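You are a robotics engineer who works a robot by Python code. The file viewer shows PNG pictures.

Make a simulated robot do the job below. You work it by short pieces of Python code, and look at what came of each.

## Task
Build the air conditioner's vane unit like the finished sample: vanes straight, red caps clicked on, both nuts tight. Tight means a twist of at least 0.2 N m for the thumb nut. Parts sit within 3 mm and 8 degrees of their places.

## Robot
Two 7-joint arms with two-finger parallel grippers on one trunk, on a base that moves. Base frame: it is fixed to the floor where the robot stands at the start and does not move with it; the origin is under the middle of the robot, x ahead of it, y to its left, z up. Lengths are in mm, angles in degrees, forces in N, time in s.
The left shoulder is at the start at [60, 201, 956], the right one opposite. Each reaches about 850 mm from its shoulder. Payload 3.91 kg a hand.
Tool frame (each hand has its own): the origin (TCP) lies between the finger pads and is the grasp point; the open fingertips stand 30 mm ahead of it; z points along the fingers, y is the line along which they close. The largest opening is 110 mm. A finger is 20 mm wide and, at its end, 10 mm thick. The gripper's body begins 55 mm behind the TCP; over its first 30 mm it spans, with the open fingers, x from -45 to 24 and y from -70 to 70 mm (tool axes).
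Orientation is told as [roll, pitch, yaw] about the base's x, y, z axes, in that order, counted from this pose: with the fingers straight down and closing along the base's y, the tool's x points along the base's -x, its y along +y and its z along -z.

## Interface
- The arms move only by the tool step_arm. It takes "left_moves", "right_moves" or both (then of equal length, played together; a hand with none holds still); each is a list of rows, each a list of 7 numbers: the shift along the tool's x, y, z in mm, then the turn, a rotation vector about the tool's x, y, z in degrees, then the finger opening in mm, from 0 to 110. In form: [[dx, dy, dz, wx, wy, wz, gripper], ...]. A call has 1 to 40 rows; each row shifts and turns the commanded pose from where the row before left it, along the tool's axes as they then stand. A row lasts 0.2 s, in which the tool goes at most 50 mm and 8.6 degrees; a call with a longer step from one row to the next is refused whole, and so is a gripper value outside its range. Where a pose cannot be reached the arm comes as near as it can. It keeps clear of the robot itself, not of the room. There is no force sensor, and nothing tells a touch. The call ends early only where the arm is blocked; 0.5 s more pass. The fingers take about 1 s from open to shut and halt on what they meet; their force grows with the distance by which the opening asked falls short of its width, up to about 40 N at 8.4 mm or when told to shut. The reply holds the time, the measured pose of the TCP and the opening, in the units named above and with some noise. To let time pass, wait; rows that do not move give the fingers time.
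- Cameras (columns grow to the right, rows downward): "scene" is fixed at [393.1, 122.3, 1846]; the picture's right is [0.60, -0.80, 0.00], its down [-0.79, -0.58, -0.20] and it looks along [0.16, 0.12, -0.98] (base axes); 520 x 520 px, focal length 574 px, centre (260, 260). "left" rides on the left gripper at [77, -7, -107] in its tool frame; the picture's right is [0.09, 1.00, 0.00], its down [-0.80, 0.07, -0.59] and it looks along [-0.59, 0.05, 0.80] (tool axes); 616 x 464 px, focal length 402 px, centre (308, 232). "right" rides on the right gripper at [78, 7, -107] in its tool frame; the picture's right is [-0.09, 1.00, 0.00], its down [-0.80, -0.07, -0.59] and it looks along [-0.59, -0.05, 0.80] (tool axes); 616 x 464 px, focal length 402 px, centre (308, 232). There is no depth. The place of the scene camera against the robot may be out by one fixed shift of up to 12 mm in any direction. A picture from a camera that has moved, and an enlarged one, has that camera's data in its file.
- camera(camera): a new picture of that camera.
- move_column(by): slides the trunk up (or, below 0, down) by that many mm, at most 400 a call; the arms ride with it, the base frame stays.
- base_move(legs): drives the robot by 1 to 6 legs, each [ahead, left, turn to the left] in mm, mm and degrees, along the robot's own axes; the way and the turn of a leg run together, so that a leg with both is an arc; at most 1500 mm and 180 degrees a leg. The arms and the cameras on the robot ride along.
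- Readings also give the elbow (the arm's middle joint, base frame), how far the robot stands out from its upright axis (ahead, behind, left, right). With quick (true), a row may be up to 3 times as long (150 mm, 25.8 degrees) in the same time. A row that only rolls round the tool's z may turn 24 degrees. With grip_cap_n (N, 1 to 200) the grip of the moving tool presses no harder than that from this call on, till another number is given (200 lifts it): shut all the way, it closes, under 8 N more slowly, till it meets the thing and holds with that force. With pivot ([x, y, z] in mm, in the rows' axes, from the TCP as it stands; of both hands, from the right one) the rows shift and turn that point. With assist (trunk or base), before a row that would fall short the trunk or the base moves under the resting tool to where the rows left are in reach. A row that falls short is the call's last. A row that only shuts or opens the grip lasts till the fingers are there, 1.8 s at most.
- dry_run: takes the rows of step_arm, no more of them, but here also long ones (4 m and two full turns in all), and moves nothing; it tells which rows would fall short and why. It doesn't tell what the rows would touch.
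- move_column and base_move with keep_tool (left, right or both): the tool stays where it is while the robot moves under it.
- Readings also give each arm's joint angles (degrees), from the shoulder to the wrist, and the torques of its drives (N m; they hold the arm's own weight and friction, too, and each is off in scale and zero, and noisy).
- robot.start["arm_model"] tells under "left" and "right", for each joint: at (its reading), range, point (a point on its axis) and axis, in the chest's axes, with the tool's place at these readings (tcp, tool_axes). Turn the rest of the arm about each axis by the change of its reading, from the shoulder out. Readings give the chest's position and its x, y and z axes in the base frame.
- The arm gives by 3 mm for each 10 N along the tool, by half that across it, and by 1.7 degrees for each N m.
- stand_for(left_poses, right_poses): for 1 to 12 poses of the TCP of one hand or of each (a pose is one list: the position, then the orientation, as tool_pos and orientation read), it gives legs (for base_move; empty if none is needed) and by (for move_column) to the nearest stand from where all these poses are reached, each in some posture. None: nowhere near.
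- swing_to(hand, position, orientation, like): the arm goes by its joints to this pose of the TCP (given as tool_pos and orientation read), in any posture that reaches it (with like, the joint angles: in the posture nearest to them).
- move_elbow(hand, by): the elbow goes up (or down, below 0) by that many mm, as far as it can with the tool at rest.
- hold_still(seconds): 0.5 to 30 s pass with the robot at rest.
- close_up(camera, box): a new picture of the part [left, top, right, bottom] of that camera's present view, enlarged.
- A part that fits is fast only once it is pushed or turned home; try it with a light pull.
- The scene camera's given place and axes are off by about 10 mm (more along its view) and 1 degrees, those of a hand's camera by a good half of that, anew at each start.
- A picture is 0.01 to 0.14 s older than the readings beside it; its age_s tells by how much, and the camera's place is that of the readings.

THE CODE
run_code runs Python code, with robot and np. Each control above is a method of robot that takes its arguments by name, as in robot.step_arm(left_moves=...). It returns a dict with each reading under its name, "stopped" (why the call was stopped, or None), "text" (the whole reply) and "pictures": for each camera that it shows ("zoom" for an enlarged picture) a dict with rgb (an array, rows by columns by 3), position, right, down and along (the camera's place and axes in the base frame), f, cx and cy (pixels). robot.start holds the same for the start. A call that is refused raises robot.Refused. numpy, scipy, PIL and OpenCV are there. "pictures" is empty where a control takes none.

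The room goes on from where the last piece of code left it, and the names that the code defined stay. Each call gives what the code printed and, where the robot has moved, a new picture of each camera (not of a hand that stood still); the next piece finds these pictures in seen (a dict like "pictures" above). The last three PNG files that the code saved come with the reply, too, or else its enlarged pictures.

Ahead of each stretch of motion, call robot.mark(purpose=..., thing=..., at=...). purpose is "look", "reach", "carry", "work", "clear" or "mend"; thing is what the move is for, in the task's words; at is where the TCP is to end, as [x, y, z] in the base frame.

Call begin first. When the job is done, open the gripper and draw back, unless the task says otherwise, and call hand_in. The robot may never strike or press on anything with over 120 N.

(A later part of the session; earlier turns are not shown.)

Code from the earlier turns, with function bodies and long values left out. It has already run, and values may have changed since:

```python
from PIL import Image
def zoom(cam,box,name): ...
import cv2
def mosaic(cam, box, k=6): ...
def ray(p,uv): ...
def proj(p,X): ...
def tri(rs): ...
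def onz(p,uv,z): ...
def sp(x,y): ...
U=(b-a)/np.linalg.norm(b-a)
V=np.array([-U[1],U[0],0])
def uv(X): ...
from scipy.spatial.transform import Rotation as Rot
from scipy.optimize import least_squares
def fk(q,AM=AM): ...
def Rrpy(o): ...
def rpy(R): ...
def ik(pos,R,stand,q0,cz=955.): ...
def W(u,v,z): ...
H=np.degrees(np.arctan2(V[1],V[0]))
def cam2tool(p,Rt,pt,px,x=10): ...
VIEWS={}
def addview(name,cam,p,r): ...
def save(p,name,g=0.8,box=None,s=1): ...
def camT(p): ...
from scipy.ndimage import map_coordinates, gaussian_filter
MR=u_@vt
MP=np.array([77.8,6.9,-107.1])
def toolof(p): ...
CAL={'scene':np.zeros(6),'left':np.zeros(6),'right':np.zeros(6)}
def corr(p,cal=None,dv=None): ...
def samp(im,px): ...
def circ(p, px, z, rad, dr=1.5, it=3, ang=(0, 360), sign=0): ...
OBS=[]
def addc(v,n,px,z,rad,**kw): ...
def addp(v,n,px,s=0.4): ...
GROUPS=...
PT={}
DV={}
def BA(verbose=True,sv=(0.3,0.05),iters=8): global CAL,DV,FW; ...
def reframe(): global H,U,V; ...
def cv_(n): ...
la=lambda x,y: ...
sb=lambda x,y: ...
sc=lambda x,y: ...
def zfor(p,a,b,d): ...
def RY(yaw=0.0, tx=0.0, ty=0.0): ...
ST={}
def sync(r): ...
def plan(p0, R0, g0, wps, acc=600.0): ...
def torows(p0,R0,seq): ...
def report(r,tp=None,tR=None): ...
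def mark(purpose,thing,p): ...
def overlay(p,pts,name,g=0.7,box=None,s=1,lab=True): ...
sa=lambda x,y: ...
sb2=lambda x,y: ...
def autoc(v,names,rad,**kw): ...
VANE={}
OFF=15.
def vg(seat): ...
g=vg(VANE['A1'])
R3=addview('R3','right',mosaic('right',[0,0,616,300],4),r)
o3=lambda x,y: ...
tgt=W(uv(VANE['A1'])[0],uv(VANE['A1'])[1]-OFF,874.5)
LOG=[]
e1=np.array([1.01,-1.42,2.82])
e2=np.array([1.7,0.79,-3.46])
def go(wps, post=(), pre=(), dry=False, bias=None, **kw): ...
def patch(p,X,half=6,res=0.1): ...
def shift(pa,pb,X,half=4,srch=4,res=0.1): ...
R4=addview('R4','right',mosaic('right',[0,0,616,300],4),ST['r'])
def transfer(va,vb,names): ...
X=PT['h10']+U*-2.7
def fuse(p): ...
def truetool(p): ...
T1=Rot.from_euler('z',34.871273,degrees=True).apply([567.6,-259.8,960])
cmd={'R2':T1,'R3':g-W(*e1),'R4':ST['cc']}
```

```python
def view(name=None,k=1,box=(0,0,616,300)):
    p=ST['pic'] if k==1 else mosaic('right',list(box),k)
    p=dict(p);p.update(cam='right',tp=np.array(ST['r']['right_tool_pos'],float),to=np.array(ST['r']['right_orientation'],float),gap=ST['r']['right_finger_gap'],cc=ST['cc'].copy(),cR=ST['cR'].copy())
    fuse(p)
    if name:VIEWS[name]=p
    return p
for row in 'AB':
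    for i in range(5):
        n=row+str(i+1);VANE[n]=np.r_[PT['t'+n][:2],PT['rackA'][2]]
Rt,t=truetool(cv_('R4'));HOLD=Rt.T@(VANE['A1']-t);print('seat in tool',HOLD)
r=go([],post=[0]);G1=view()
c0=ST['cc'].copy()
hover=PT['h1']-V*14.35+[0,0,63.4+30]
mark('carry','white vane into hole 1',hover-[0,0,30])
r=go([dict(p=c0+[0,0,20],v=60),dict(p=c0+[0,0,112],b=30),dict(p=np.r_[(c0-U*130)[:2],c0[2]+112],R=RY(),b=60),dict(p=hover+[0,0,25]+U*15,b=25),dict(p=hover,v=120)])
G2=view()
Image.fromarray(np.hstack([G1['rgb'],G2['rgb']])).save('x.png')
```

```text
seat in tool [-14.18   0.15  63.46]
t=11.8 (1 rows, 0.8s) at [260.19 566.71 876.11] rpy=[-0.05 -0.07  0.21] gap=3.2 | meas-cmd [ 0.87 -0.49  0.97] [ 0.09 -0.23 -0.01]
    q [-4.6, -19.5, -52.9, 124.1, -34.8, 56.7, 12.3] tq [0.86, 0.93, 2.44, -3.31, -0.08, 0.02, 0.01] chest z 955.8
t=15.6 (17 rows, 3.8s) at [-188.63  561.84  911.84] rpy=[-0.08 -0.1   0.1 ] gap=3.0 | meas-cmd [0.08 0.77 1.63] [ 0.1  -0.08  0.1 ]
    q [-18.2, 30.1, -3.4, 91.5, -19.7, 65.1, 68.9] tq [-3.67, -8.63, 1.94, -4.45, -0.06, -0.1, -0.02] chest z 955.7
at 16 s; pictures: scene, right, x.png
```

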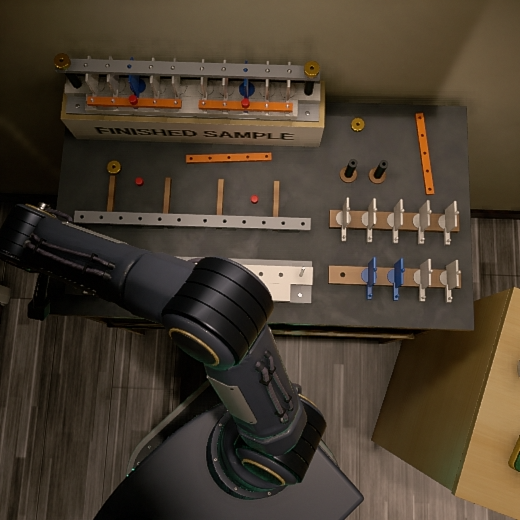

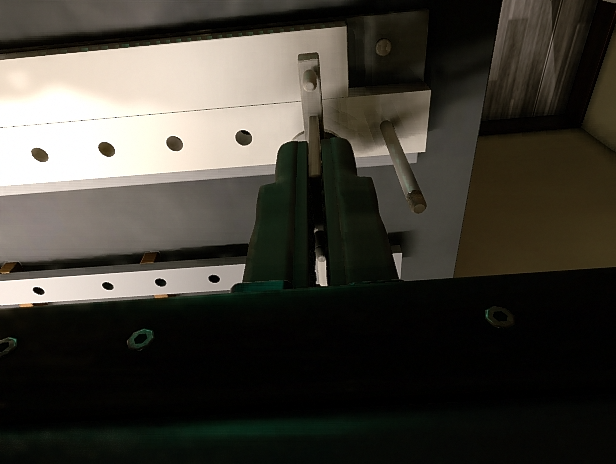

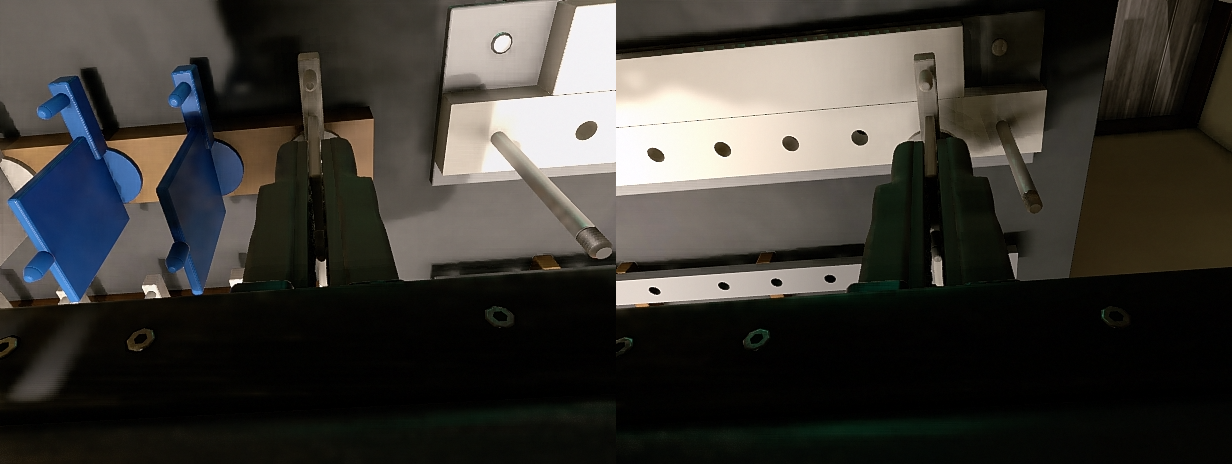

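```python
def findhole(p,X,rad,srch=3.5,res=0.1,ring=1.5):
    h=rad+ring;q=proj(p,X);Hh,Ww=p['rgb'].shape[:2];m=p['f']*(rad+1)/np.linalg.norm(X-p['position'])
    if (X-p['position'])@p['along']<20 or not(m<q[0]<Ww-m and m<q[1]<Hh-m):return None
    B=patch(p,X,h+srch,res).mean(2);a=np.arange(-h,h+1e-6,res);rr=np.hypot(a[None],a[:,None])
    T=np.clip((rr-rad)/0.3+.5,0,1).astype(np.float32);M=((rr<h)&(rr>rad-1.6)).astype(np.float32)
    mm=cv2.matchTemplate(B.astype(np.float32),T,cv2.TM_CCOEFF_NORMED,mask=M);mm[~np.isfinite(mm)]=0
    j,i=np.unravel_index(mm.argmax(),mm.shape)
    if mm.max()<0.78:return None
    X1=X+U*(i*res-srch)-V*(j*res-srch)
    q,r_,e,X2=circ(p,proj(p,X1),X[2],rad,dr=0.8,it=2,sign=1)
    if abs(r_-rad)>0.3 or e>0.12:return None
    return q
HOLES={**{'h%d'%i:4.25 for i in range(1,11)},**{'r%d'%i:3.75 for i in range(1,13)}}
def locate(p,name=None,extra=(),holes=None,quiet=False):
    pc=corr(p);ob=[]
    for n,rad in (holes or HOLES).items():
        q=findhole(pc,PT[n],rad)
        if q is not None:ob.append((n,q,0.15))
    ob+=list(extra);k_=p['f']/402.1
    def f(d):
        q=corr(p,None,d);return np.r_[np.concatenate([(proj(q,PT[n])-px)/(s*k_*1.3) for n,px,s in ob]) if ob else [],d/np.repeat((0.8,0.1),3)]
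    s=least_squares(f,np.zeros(6));s=least_squares(f,s.x,loss='cauchy',f_scale=2.5)
    e=np.linalg.norm(s.fun[:-6].reshape(-1,2),axis=1);R_,t_=truetool(corr(p,None,s.x))
    if name:
        VIEWS[name]=p;DV[name]=s.x
        OBS.extend((name,n,px,sg) for (n,px,sg),ee in zip(ob,e) if ee<5)
    p['dv']=s.x
    if not quiet:print('loc',' '.join('%s:%.1f'%(o[0],a) for o,a in zip(ob,e)),'\n    true',uv(t_),rpy(R_)-[0,0,H],'true-cmd',uv(t_-p['cc']),uv(np.degrees(Rot.from_matrix(R_@p['cR'].T).as_rotvec())))
    return R_,t_
P5=view(k=2)
R_,t_=locate(P5,'R5')
print('seat-hole',uv(t_+R_@HOLD-PT['h1']))
overlay(corr(P5,None,P5['dv']),PT,'x.png')
```

```text
loc h2:0.3 h3:0.2 h4:0.4 h5:0.2 r4:0.3 r5:0.1 r6:0.4 r7:0.5 
    true [-189.72  560.89  911.36] [-0.08 -0.11  0.18] true-cmd [-1.01 -0.18  1.15] [ 0.11 -0.08  0.18]
seat-hole [-1.12 -0.23 31.12]
at 16 s; pictures: x.png
```

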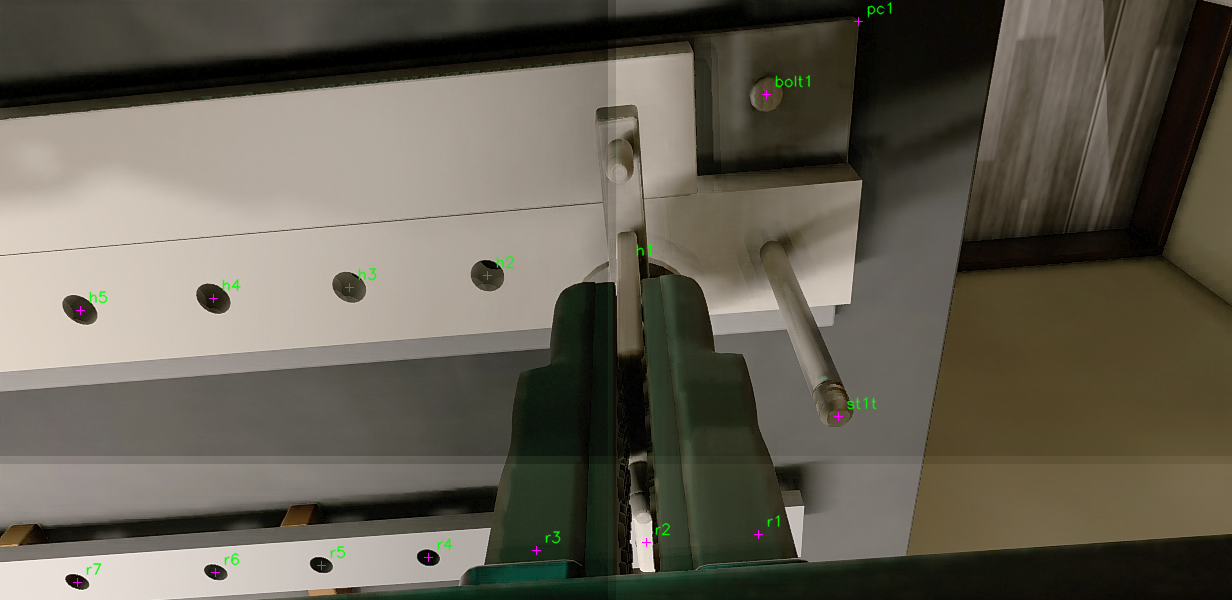

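```python
def inhand(pa,pb,box=(296,48,326,100)):
    # pixel shift of the held part between two plain pictures
    x0,y0,x1,y1=box;f=lambda p:cv2.resize(cv2.GaussianBlur(p['rgb'],(0,0),0.8).astype(np.float32).mean(2),None,fx=4,fy=4,interpolation=cv2.INTER_CUBIC)
    ed=lambda a:np.sqrt(np.hypot(cv2.Sobel(a,cv2.CV_32F,1,0),cv2.Sobel(a,cv2.CV_32F,0,1)))
    A=ed(f(pa))[y0*4:y1*4,x0*4:x1*4];B=ed(f(pb))[(y0-12)*4:(y1+12)*4,(x0-12)*4:(x1+12)*4]
    m=cv2.matchTemplate(B,A,cv2.TM_CCOEFF_NORMED);j,i=np.unravel_index(m.argmax(),m.shape);return np.array([i/4-12,j/4-12]),round(float(m.max()),2)
err=t_+R_@HOLD-PT['h1'];c=ST['cc']-err
r=go([dict(p=c+[0,0,22],v=60,b=4),dict(p=c+[0,0,-0.6],v=40)])
G3=view();P6=view(k=2);R_,t_=locate(P6,'R6');print('seat-hole',uv(t_+R_@HOLD-PT['h1']),inhand(G1,G2),inhand(G2,G3))
overlay(corr(P6,None,P6['dv']),PT,'x.png')
```

```text
t=16.9 (5 rows, 1.3s) at [-186.48  562.56  881.35] rpy=[ 0.01 -0.19  0.28] gap=3.0 | meas-cmd [1.11 1.26 2.86] [0.19 0.01 0.28]
    q [-17.2, 32.2, -4.1, 94.3, -20.3, 59.9, 69.2] tq [-3.33, -7.02, 1.6, -2.47, 0.1, 0.15, 0.0] chest z 955.8
loc h2:0.2 h3:0.0 h4:0.1 
    true [-188.27  561.21  880.97] [ 0.08 -0.16  0.22] true-cmd [-0.68 -0.09  2.48] [0.16 0.08 0.22]
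seat-hole [0.14 0.15 0.74] (array([0.  , 0.25]), 0.61) (array([0., 0.]), 0.66)
at 17 s; pictures: scene, right, x.png
```

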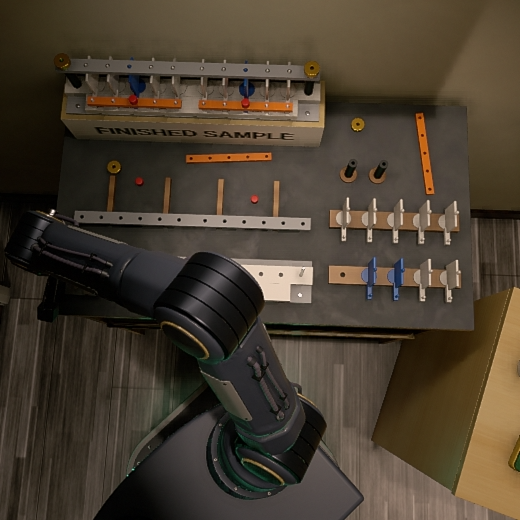

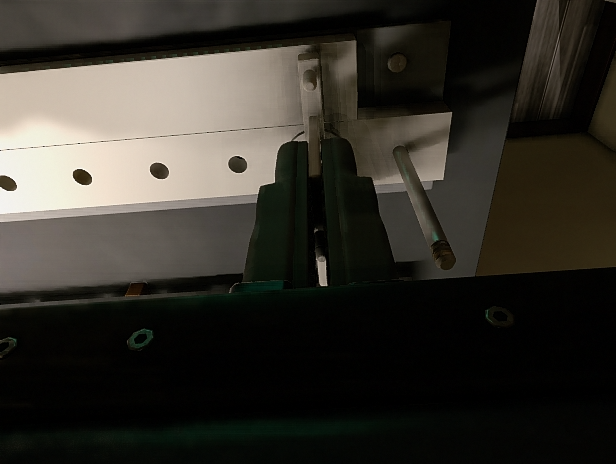

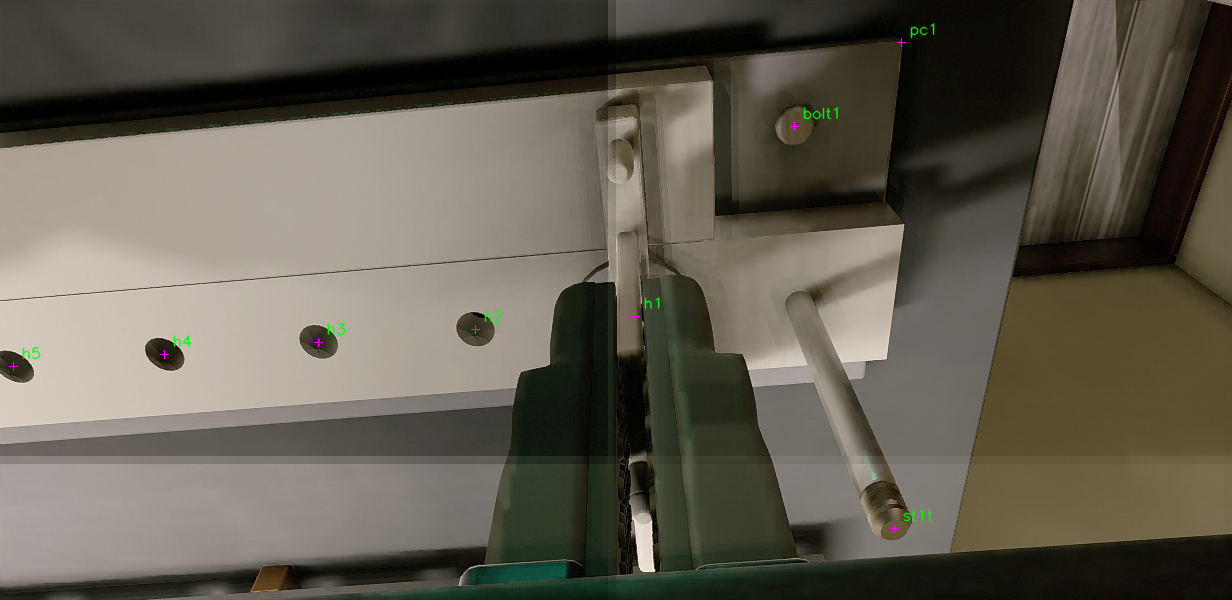

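```python
def scenehole(n,X,rad):
    S=corr(VIEWS['S0']);q=proj(S,X)/6+40;b=[int(q[0])-43,int(q[1])-43];b=[min(max(b[0],0),433),min(max(b[1],0),433)]
    z=dict(robot.close_up(camera='scene',box=[b[0],b[1],b[0]+87,b[1]+87])['pictures']['zoom']);z['cam']='scene';zc=corr(z)
    q,rr,e,Y=circ(zc,proj(zc,X),X[2],rad,dr=1.2,sign=1);print(n,uv(Y),round(rr,2),round(e,2))
    return proj(S,Y),Y,rr,z
q,Y,rr,z=scenehole('kA1',VANE['A1'],4.)
KR=rr
for n in VANE: PT['k'+n]=VANE[n].copy()
OBS.append(('S0','kA1',q,0.15));HOLES['kA1']=KR;GROUPS['k']=lambda n:n[0]=='k' or n[:4]=='rack';del GROUPS['rack']
del HOLES['h1']
BP=W(1.0,-1.0,0.6)   # true minus commanded at the racks
def release_and_reach(n,label):
    g=VANE[n]-V*OFF+[0,0,64.0];c=ST['cc'].copy()
    mark('clear','vane',c+[0,0,52]);go([],post=[14])
    mark('reach',label,g);g=g-BP
    return go([dict(p=c+[0,0,58],b=16,g=16),dict(p=np.r_[g[:2],935],R=RY(),b=18),dict(p=g,v=130)])
r=release_and_reach('B1','white vane')
P7=view(k=2);R_,t_=locate(P7);print('seat in tool',R_.T@(VANE['B1']-t_))
overlay(corr(P7,None,P7['dv']),PT,'x.png')
```

```text
kA1 [260.27 580.34 812.  ] 4.79 0.04
t=17.9 (1 rows, 1.0s) at [-188.3   562.21  879.86] rpy=[-0.03 -0.19 -0.35] gap=14.0 | meas-cmd [-0.71  0.91  1.37] [ 0.19 -0.03 -0.35]
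    q [-17.3, 32.3, -4.2, 94.5, -20.2, 59.6, 69.7] tq [-4.5, -9.51, 1.98, -4.1, -0.06, 0.06, 0.05] chest z 955.6
t=21.8 (17 rows, 3.9s) at [260.53 670.98 874.99] rpy=[ 0.01 -0.14  0.05] gap=15.2 | meas-cmd [ 1.55 -0.69 -0.4 ] [0.14 0.01 0.05]
    q [22.2, 6.3, -36.3, 104.7, -8.4, 53.3, -9.3] tq [-1.55, -5.8, 0.96, -4.17, -0.1, 0.14, 0.06] chest z 955.2
loc r11:0.3 r12:0.3 
    true [260.61 670.97 874.82] [-0.02 -0.13  0.08] true-cmd [ 1.63 -0.7  -0.58] [ 0.13 -0.02  0.08]
seat in tool [-14.56   0.63  62.86]
at 22 s; pictures: scene, right, x.png
```

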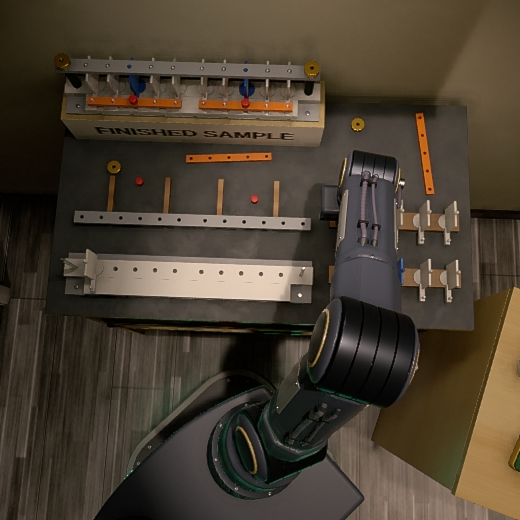

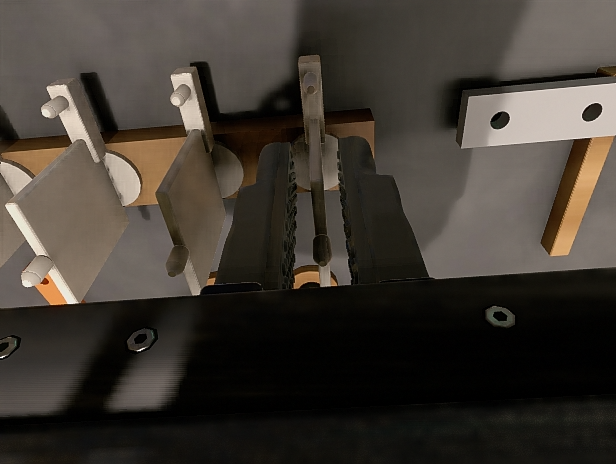

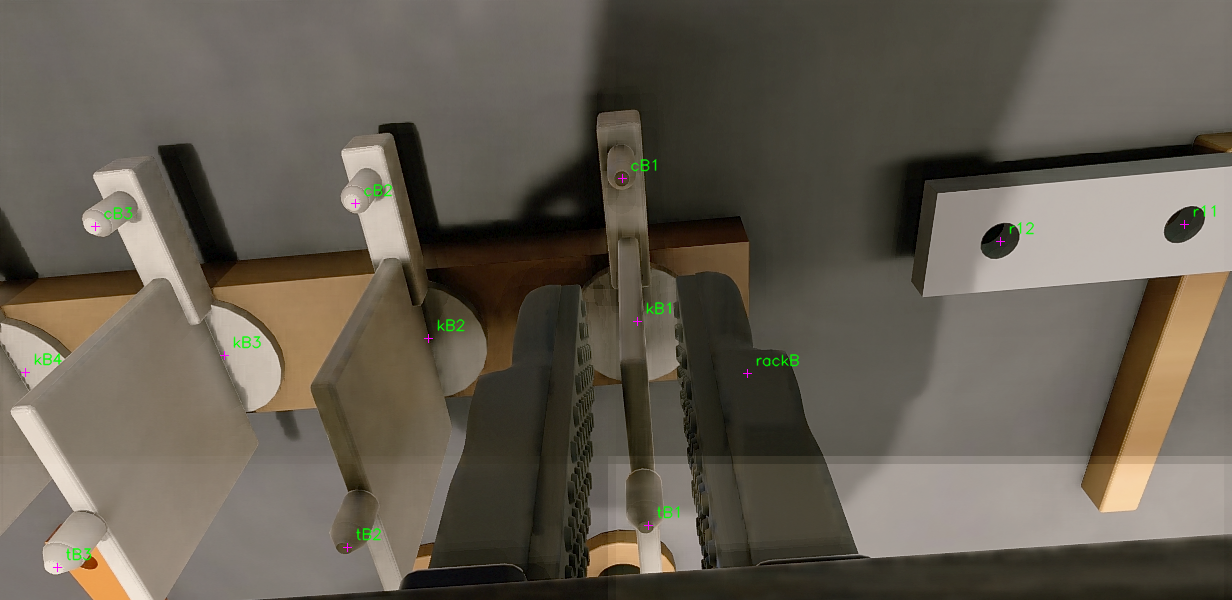

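```python
def szoom(X,size=87):
    q=proj(corr(VIEWS['S0']),X)/6+40;b=[int(min(max(q[0]-size/2,0),520-size)),int(min(max(q[1]-size/2,0),520-size))]
    z=dict(robot.close_up(camera='scene',box=[b[0],b[1],b[0]+size,b[1]+size])['pictures']['zoom']);z['cam']='scene';return corr(z)
def ring(X,r): a=np.linspace(0,2*np.pi,40);return X+r*(np.outer(np.cos(a),U)+np.outer(np.sin(a),V))
def vanepts(n,seat,blue=False):
    return {n+'t':seat+[0,0,68.7],n+'c':seat-V*38.1+[0,0,25 if blue else 20.9],n+'d':ring(seat+[0,0,2],14)}
z=szoom(PT['h1']+[0,0,30]);overlay(z,vanepts('1',PT['h1']),'x.png',s=2,lab=False,g=0.6)
```

```text
at 22 s; pictures: x.png
```

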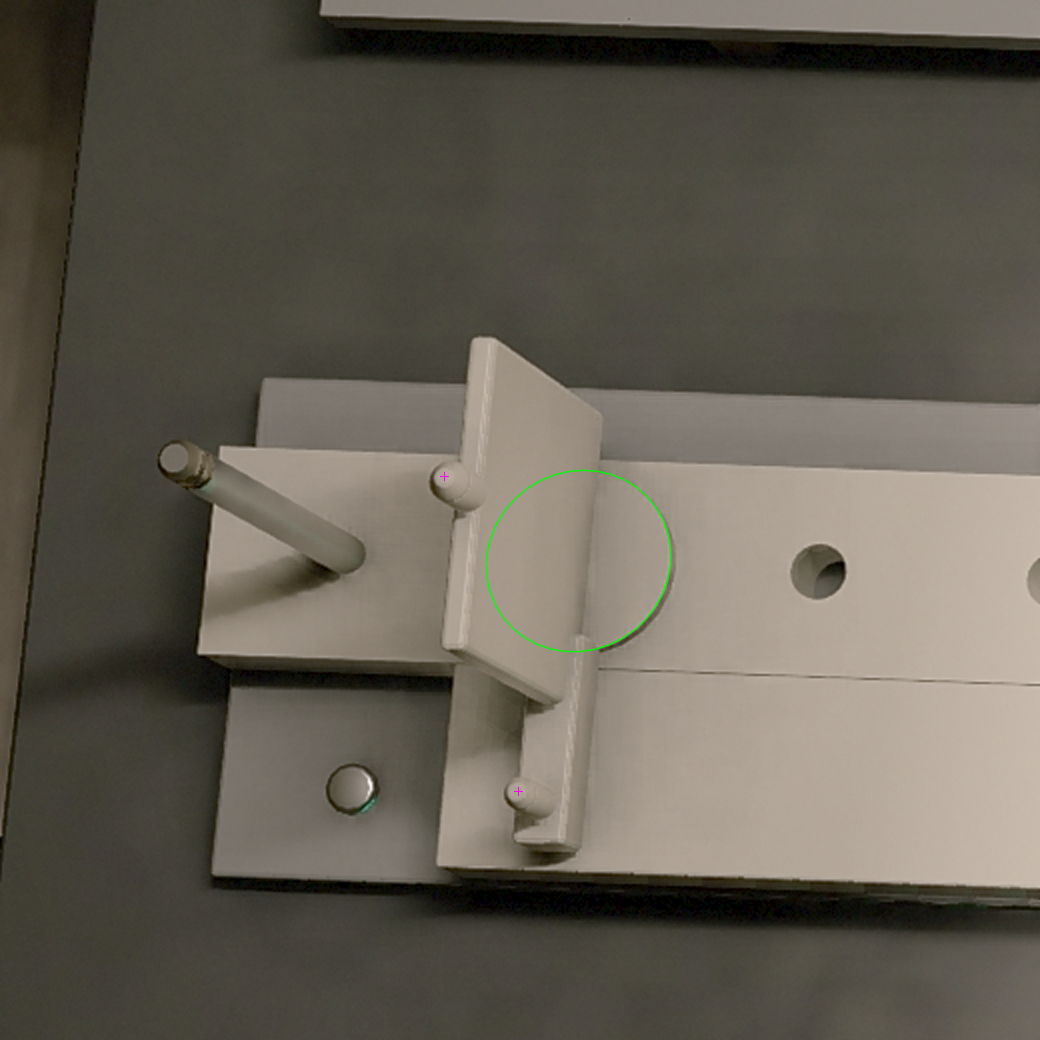

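```python
BH=W(-0.8,-0.1,1.2)
REF={'w':G1}
def grasp_vane(n,R_,t_):
    hold=R_.T@(VANE[n]-t_)
    assert abs(hold[1])<2.5 and -17.5<hold[0]<-13.0,hold
    if abs(hold[1])>0.8: go([dict(p=ST['cc']+R_[:,1]*hold[1],g=9)],post=[0])
    else: go([],post=[0])
    assert 2.3<ST['r']['right_finger_gap']<4.3
    hold[1]=0.1;hold[2]+=0.6
    return hold,view()
def carry_vane(n,k,hold,Gc,label):
    global BH
    h=PT['h%d'%k];c0=ST['cc'].copy();end=h-RY()@hold
    mark('carry','%s into hole %d'%(label,k),end)
    hover=end+[0,0,27]-BH;u0,v0,z0=uv(c0);uh,vh,zh=uv(hover)
    if n[0]=='B':
        zt=zh+14
        w=[dict(p=c0+[0,0,16],v=60),dict(p=W(u0,v0,zt),R=RY(),b=18)]
        if uh>-60 or u0>330: w+=[dict(p=W(190,v0-22,zt),b=70)]
        w+=[dict(p=W(uh,vh,zt),b=14),dict(p=hover,v=120)]
    else:
        zt=z0+110
        w=[dict(p=c0+[0,0,16],v=60),dict(p=W(u0,v0,zt),R=RY(),b=25)]
        if uh<60: w+=[dict(p=W(135,vh,zt),b=35),dict(p=W(uh+8,vh,zh+30),b=28)]
        else: w+=[dict(p=W(uh,vh,zt),b=22)]
        w+=[dict(p=hover,v=140)]
    go(w);G=view();s=inhand(Gc,G);print('in hand',s)
    HOLES.pop('h%d'%k,None)
    P=view(k=2);R_,t_=locate(P,'hov%d'%k);BH=t_-ST['cc']
    err=t_+R_@hold-h;print('seat-hole',uv(err))
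    assert np.abs(s[0]).max()<2.1 and np.linalg.norm(err[:2])<4,'check'
    return G,err
def seat_vane(k,hold,G,err):
    c=ST['cc']-err
    go([dict(p=c+[0,0,20],v=60,b=4),dict(p=c+[0,0,-0.8],v=45)])
    s=inhand(G,view());P=view(k=2);R_,t_=locate(P,'seat%d'%k);e=uv(t_+R_@hold-PT['h%d'%k]);print('seated',e,s)
    assert np.abs(s[0]).max()<2.1 and e[2]<1.5 and np.linalg.norm(e[:2])<1.5,'not seated?'
    return P
def atrack(n):
    global BP
    P=view(k=2);R_,t_=locate(P,'pick'+n);BP=0.5*BP+0.5*(t_-ST['cc']);print('seat in tool',R_.T@(VANE[n]-t_));return P,R_,t_
hold,Gc=grasp_vane('B1',R_,t_);print(inhand(G1,Gc))
G,err=carry_vane('B1',2,hold,Gc,'white vane')
P=seat_vane(2,hold,G,err)
overlay(corr(P,None,P['dv']),vanepts('1',PT['h1'])|vanepts('2',PT['h2']),'x.png',lab=False)
```

```text
t=22.5 (1 rows, 0.7s) at [260.27 671.32 875.12] rpy=[-0.02 -0.08  0.06] gap=3.2 | meas-cmd [ 1.3  -0.35 -0.28] [ 0.08 -0.02  0.06]
    q [22.1, 6.4, -36.3, 104.6, -8.4, 53.4, -9.2] tq [-1.16, -6.12, 0.7, -3.89, -0.06, 0.04, 0.01] chest z 955.2
(array([0., 2.]), 0.81)
t=25.9 (15 rows, 3.4s) at [-151.16  561.94  907.86] rpy=[-0.05 -0.18  0.03] gap=3.1 | meas-cmd [0.62 0.96 1.79] [ 0.18 -0.05  0.03]
    q [-18.0, 25.1, -6.3, 98.4, -19.3, 62.3, 66.6] tq [-4.23, -7.72, 1.98, -4.21, -0.07, -0.07, 0.06] chest z 956.0
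in hand (array([0.25, 0.  ]), 0.67)
loc h3:0.2 h4:0.2 h5:0.1 h6:0.3 r1:0.4 r5:0.2 r6:0.3 r7:0.3 
    true [-152.59  560.3   907.89] [-0.05 -0.1   0.08] true-cmd [-0.82 -0.68  1.82] [ 0.1  -0.05  0.08]
seat-hole [ 0.02 -0.47 27.65]
t=26.9 (4 rows, 1.0s) at [-151.64  562.42  878.97] rpy=[ 0.1  -0.06 -0.08] gap=3.1 | meas-cmd [0.15 0.97 1.35] [ 0.06  0.1  -0.08]
    q [-16.9, 27.4, -6.9, 100.6, -19.7, 57.4, 66.6] tq [-3.29, -6.75, 0.99, -2.93, -0.26, -0.16, 0.08] chest z 956.1
loc h3:0.8 h4:0.1 h5:0.6 
    true [-152.23  561.86  879.54] [ 0.08 -0.03  0.06] true-cmd [-0.43  0.41  1.92] [0.03 0.08 0.06]
seated [ 0.25  1.01 -0.72] (array([0., 0.]), 0.65)
at 27 s; pictures: scene, right, x.png
```

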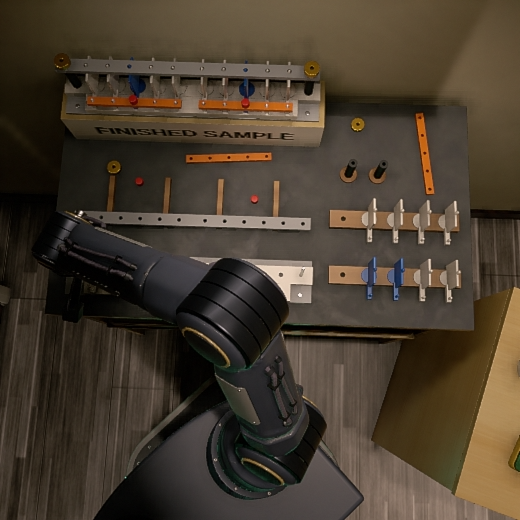

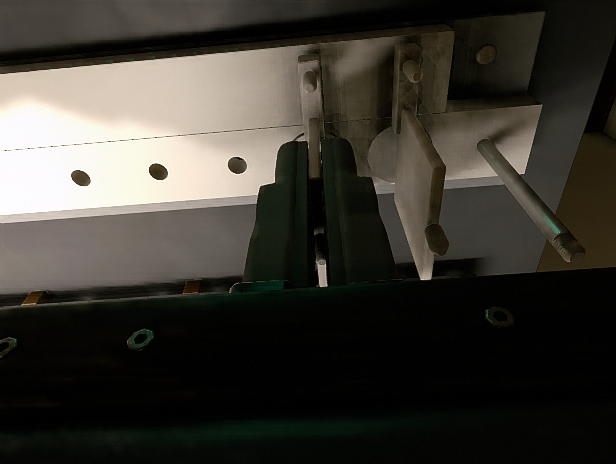

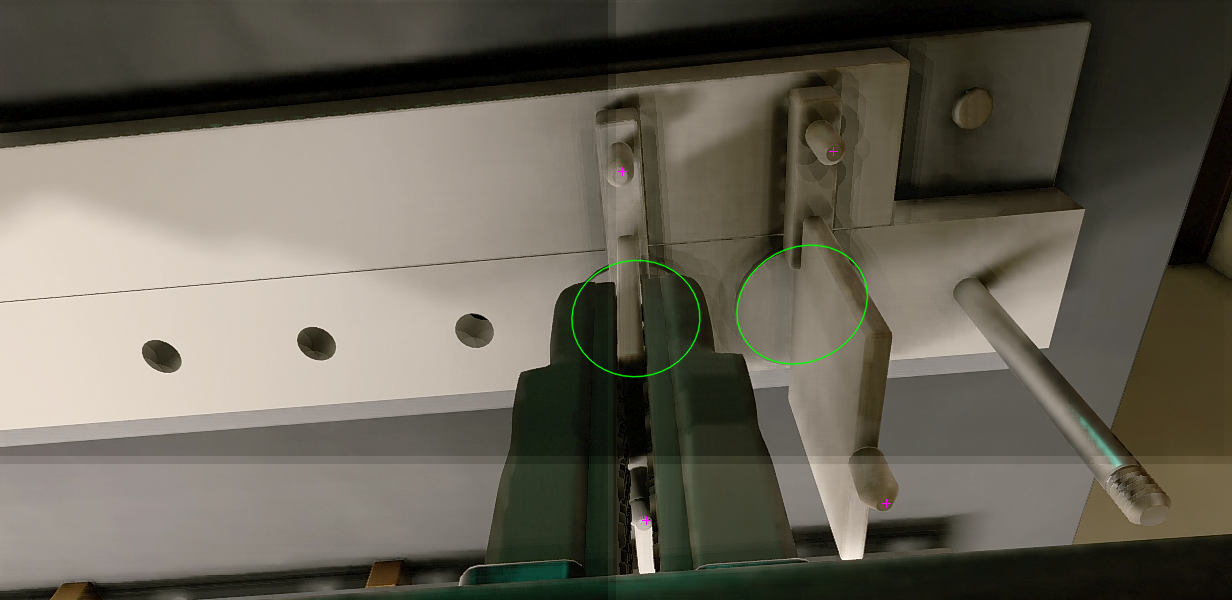

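```python
def addrack(n):
    q,Y,rr,z=scenehole('k'+n,VANE[n],KR)
    if abs(rr-KR)<0.15 and np.linalg.norm(Y-VANE[n])<1.2:
        OBS.append(('S0','k'+n,q,0.15));PT['k'+n]=Y
    HOLES['k'+n]=KR
def cycle(prev,n,k,label):
    addrack(prev)
    release_and_reach(n,label);P0,R_,t_=atrack(n)
    hold,Gc=grasp_vane(n,R_,t_);hold[2]-=0.3;print('vs first',inhand(G1,Gc))
    G,err=carry_vane(n,k,hold,Gc,label)
    P=seat_vane(k,hold,G,err)
    pts={}
    for j in range(1,k+1):pts|=vanepts(str(j),PT['h%d'%j],j in(3,8))
    overlay(corr(P0,None,P0['dv']),PT,'pick%d.png'%k);overlay(corr(P,None,P['dv']),pts,'seat%d.png'%k,lab=False)
cycle('B1','A2',3,'blue vane')
```

```text
kB1 [260.34 685.61 812.  ] 4.78 0.04
t=27.7 (1 rows, 0.8s) at [-151.03  562.41  877.02] rpy=[ 0.06 -0.09  0.01] gap=14.1 | meas-cmd [ 0.76  0.95 -0.6 ] [0.09 0.06 0.01]
    q [-16.7, 27.6, -6.9, 100.6, -19.8, 57.2, 66.5] tq [-4.15, -8.65, 1.85, -3.57, -0.09, -0.04, 0.08] chest z 956.0
t=31.5 (17 rows, 3.8s) at [307.95 567.5  875.68] rpy=[-0.06  0.1  -0.03] gap=15.2 | meas-cmd [1.93 1.15 0.28] [-0.1  -0.06 -0.03]
    q [0.1, -18.8, -58.2, 119.8, -31.8, 56.3, 0.0] tq [1.32, 0.61, 2.72, -3.26, -0.16, -0.01, 0.08] chest z 955.0
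loc kA1:0.1 
    true [307.4  566.54 876.04] [0.04 0.12 0.02] true-cmd [1.38 0.18 0.65] [-0.12  0.04  0.02]
seat in tool [-13.95   0.33  64.02]
t=32.3 (1 rows, 0.8s) at [307.81 567.72 876.87] rpy=[0.07 0.09 0.07] gap=2.9 | meas-cmd [1.79 1.37 1.48] [-0.09  0.07  0.07]
    q [0.1, -18.9, -58.0, 119.8, -31.8, 56.4, 0.0] tq [0.88, 1.03, 2.45, -3.5, -0.06, 0.04, 0.02] chest z 954.9
vs first (array([0. , 2.5]), 0.57)
t=36.3 (17 rows, 4.0s) at [-115.97  565.5   906.68] rpy=[ 0.    0.01 -0.03] gap=2.9 | meas-cmd [-0.25  3.35  0.38] [-0.01  0.   -0.03]
    q [-9.5, 20.0, 0.6, 103.8, -22.8, 61.8, 66.6] tq [-3.1, -7.12, 1.99, -4.28, -0.05, -0.02, -0.02] chest z 954.9
in hand (array([ 0., -7.]), 0.46)
loc h4:0.2 h5:0.3 h6:0.2 h7:0.1 r1:0.2 r2:0.1 r6:0.2 r7:0.2 r8:0.3 r9:0.3 
    true [-115.85  563.47  906.98] [-0.1  -0.03  0.01] true-cmd [-0.13  1.31  0.67] [ 0.03 -0.1   0.01]
seat-hole [ 0.79  2.03 25.86]
Traceback (most recent call last):
  File "code33", line 16, in <module>
    cycle('B1','A2',3,'blue vane')
    ~~~~~^^^^^^^^^^^^^^^^^^^^^^^^^
  File "code33", line 11, in cycle
    G,err=carry_vane(n,k,hold,Gc,label)
          ~~~~~~~~~~^^^^^^^^^^^^^^^^^^^
  File "code32", line 32, in carry_vane
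    assert np.abs(s[0]).max()<2.1 and np.linalg.norm(err[:2])<4,'check'
           ^^^^^^^^^^^^^^^^^^^^^^^^^^^^^^^^^^^^^^^^^^^^^^^^^^^^
AssertionError: check
at 36 s; pictures: scene, right, 211_zoom.png, 212_zoom.png, 213_zoom.png
```

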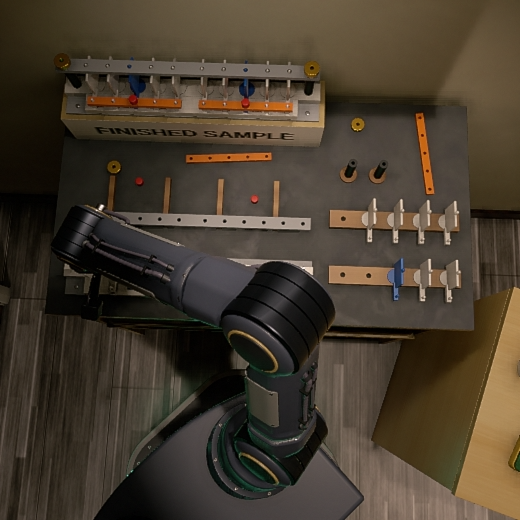

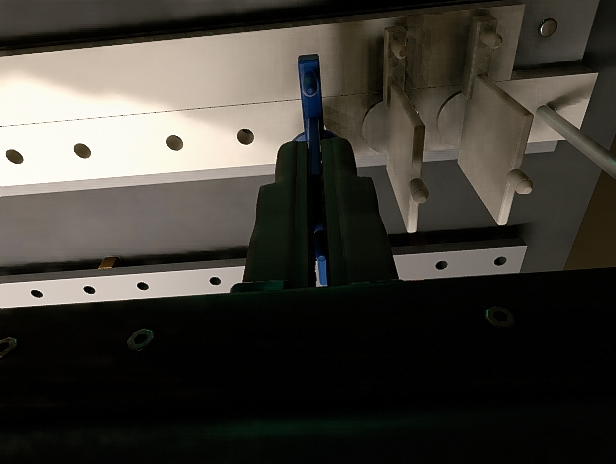

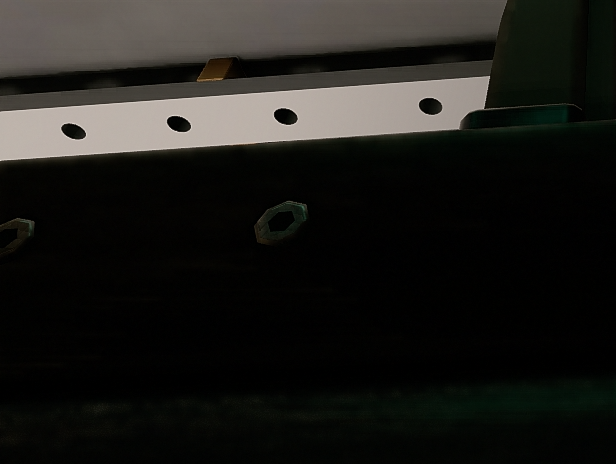

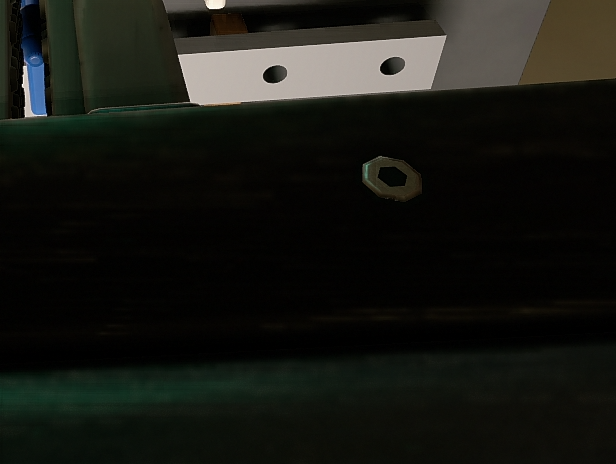

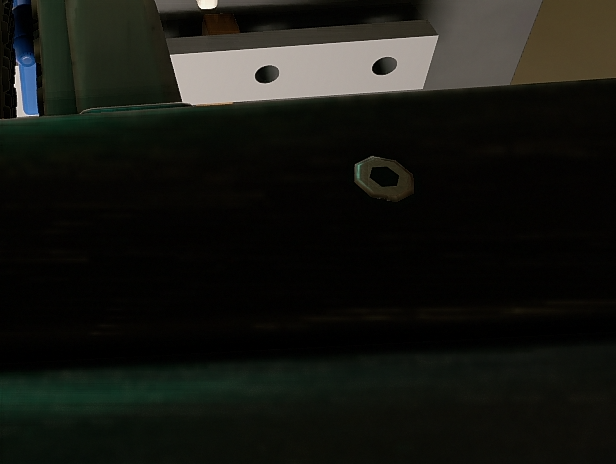

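```python
A=VIEWS['pickA2']['rgb'][80:300,560:700];B=VIEWS['hov3']['rgb'][80:300,560:700]
save(np.hstack([A,B]),'x.png',g=0.55,s=4)
```

```text
at 36 s; pictures: x.png
```

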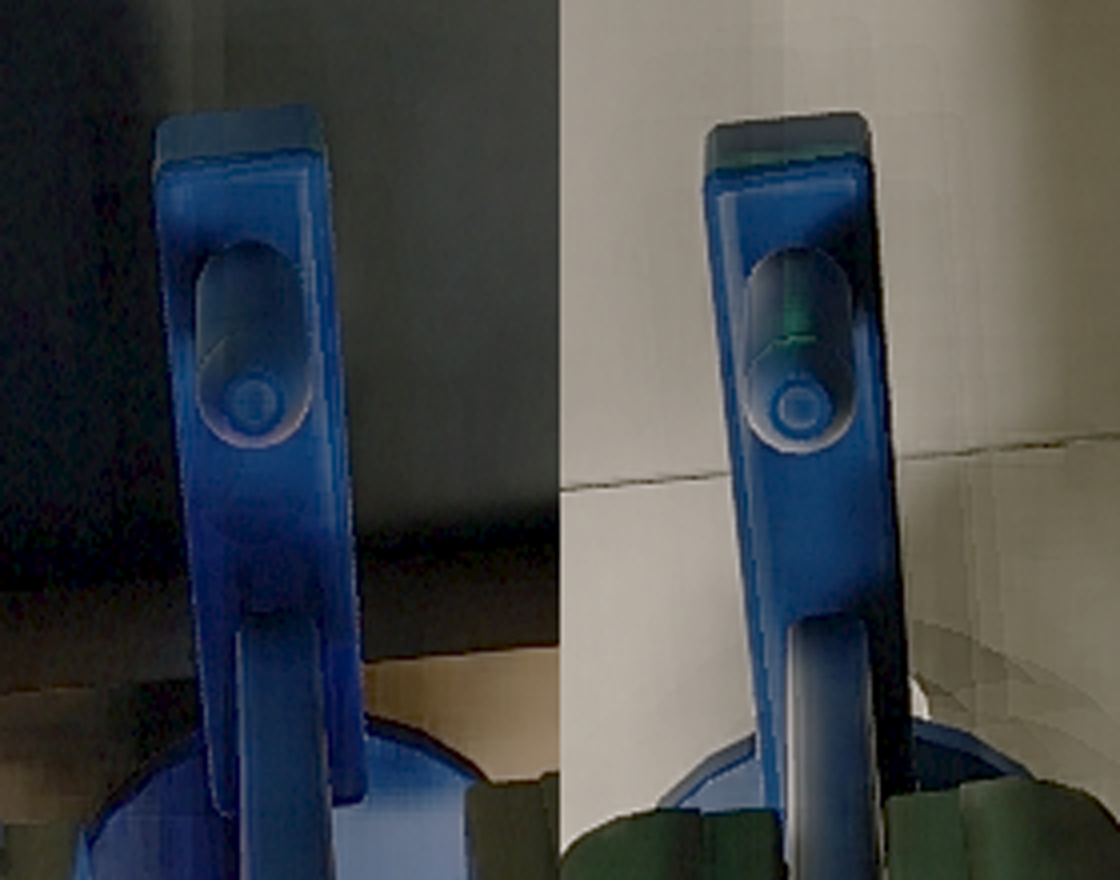

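```python
def edge_row(p):
    # row (plain-picture px) of the crank arm's two end edges, by their joint gradient
    k_=p['f']/402.1;cols=np.linspace(302.5,315,14);rows=np.arange(44,66,0.1)
    f=lambda off:np.stack([cols[None]+0*rows[:,None],rows[:,None]+off-0.085*(cols[None]-309)],-1)*k_
    im=gaussian_filter(p['rgb'][:int(90*k_),:int(330*k_)].astype(np.float32),(0.6*k_/2,0.6*k_/2,0));im=np.log(im+8)
    gr=lambda off:np.linalg.norm((samp(im,f(off+.4))-samp(im,f(off-.4))).mean(1),axis=1)
    s=np.sqrt(gr(0))+np.sqrt(gr(5.6));return rows[s.argmax()]
print([ (n,round(edge_row(p),1)) for n,p in [('G1',G1),('R4',VIEWS['R4']),('R5',VIEWS['R5']),('R6',VIEWS['R6']),('P7',P7),('hov2',VIEWS['hov2']),('seat2',VIEWS['seat2']),('pickA2',VIEWS['pickA2']),('hov3',VIEWS['hov3'])]])
```

```text
[('G1', np.float64(52.5)), ('R4', np.float64(48.4)), ('R5', np.float64(53.1)), ('R6', np.float64(53.0)), ('P7', np.float64(55.3)), ('hov2', np.float64(54.7)), ('seat2', np.float64(44.3)), ('pickA2', np.float64(53.7)), ('hov3', np.float64(54.6))]
at 36 s; pictures: none, as the robot has not moved
```

```python
def edge_row(p):
    k_=p['f']/402.1;cols=np.linspace(302.5,315,14);rows=np.arange(49.6,58.5,0.1)
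    f=lambda off:np.stack([cols[None]+0*rows[:,None],rows[:,None]+off-0.085*(cols[None]-309)],-1)*k_
    im=gaussian_filter(p['rgb'][:int(90*k_),:int(330*k_)].astype(np.float32),(0.6*k_/2,0.6*k_/2,0));im=np.log(im+8)
    gr=lambda off:np.linalg.norm((samp(im,f(off+.4))-samp(im,f(off-.4))).mean(1),axis=1)
    s=np.sqrt(gr(0))+np.sqrt(gr(5.6));return float(rows[s.argmax()])
def holdx(row,hz): return -14.18-((row-53.05)+0.95*(hz-63.76))/2.9
def seat_vane(k,hold,P0,err):
    c=ST['cc']-err
    go([dict(p=c+[0,0,19],v=60,b=4),dict(p=c+[0,0,-0.8],v=45)])
    P=view(k=2);R_,t_=locate(P,'seat%d'%k);e=uv(t_+R_@hold-PT['h%d'%k]);print('seated',e,'rows',edge_row(P0),edge_row(P))
    assert abs(edge_row(P0)-edge_row(P))<1.6 and e[2]<1.6 and np.linalg.norm(e[:2])<1.8,'not seated?'
    return P
def showseat(P,k):
    pts={}
    for j in range(1,k+1):pts|=vanepts(str(j),PT['h%d'%j],j in(3,8))
    overlay(corr(P,None,P['dv']),pts,'seat%d.png'%k,lab=False)
P=VIEWS['hov3'];R_,t_=truetool(cv_('hov3'));hold=np.array([-14.95,0.1,64.1]);err=t_+R_@hold-PT['h3'];print(uv(err))
P=seat_vane(3,hold,P,err);showseat(P,3)
```

```text
[ 0.79  3.03 26.08]
t=37.4 (4 rows, 1.1s) at [-116.04  562.54  880.45] rpy=[-0.03 -0.03 -0.07] gap=2.9 | meas-cmd [0.47 3.41 1.02] [ 0.03 -0.03 -0.07]
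    q [-9.2, 22.3, 0.0, 106.0, -23.8, 57.3, 67.7] tq [-2.88, -6.75, 2.15, -2.55, 0.04, -0.08, -0.01] chest z 955.0
loc h4:0.6 h5:0.1 h6:0.6 
    true [-117.03  560.54  882.01] [-0.01 -0.04 -0.02] true-cmd [-0.52  1.42  2.58] [ 0.04 -0.01 -0.02]
seated [-0.47  0.12  1.11] rows 54.60000000000007 54.40000000000007
at 37 s; pictures: scene, right, seat3.png
```

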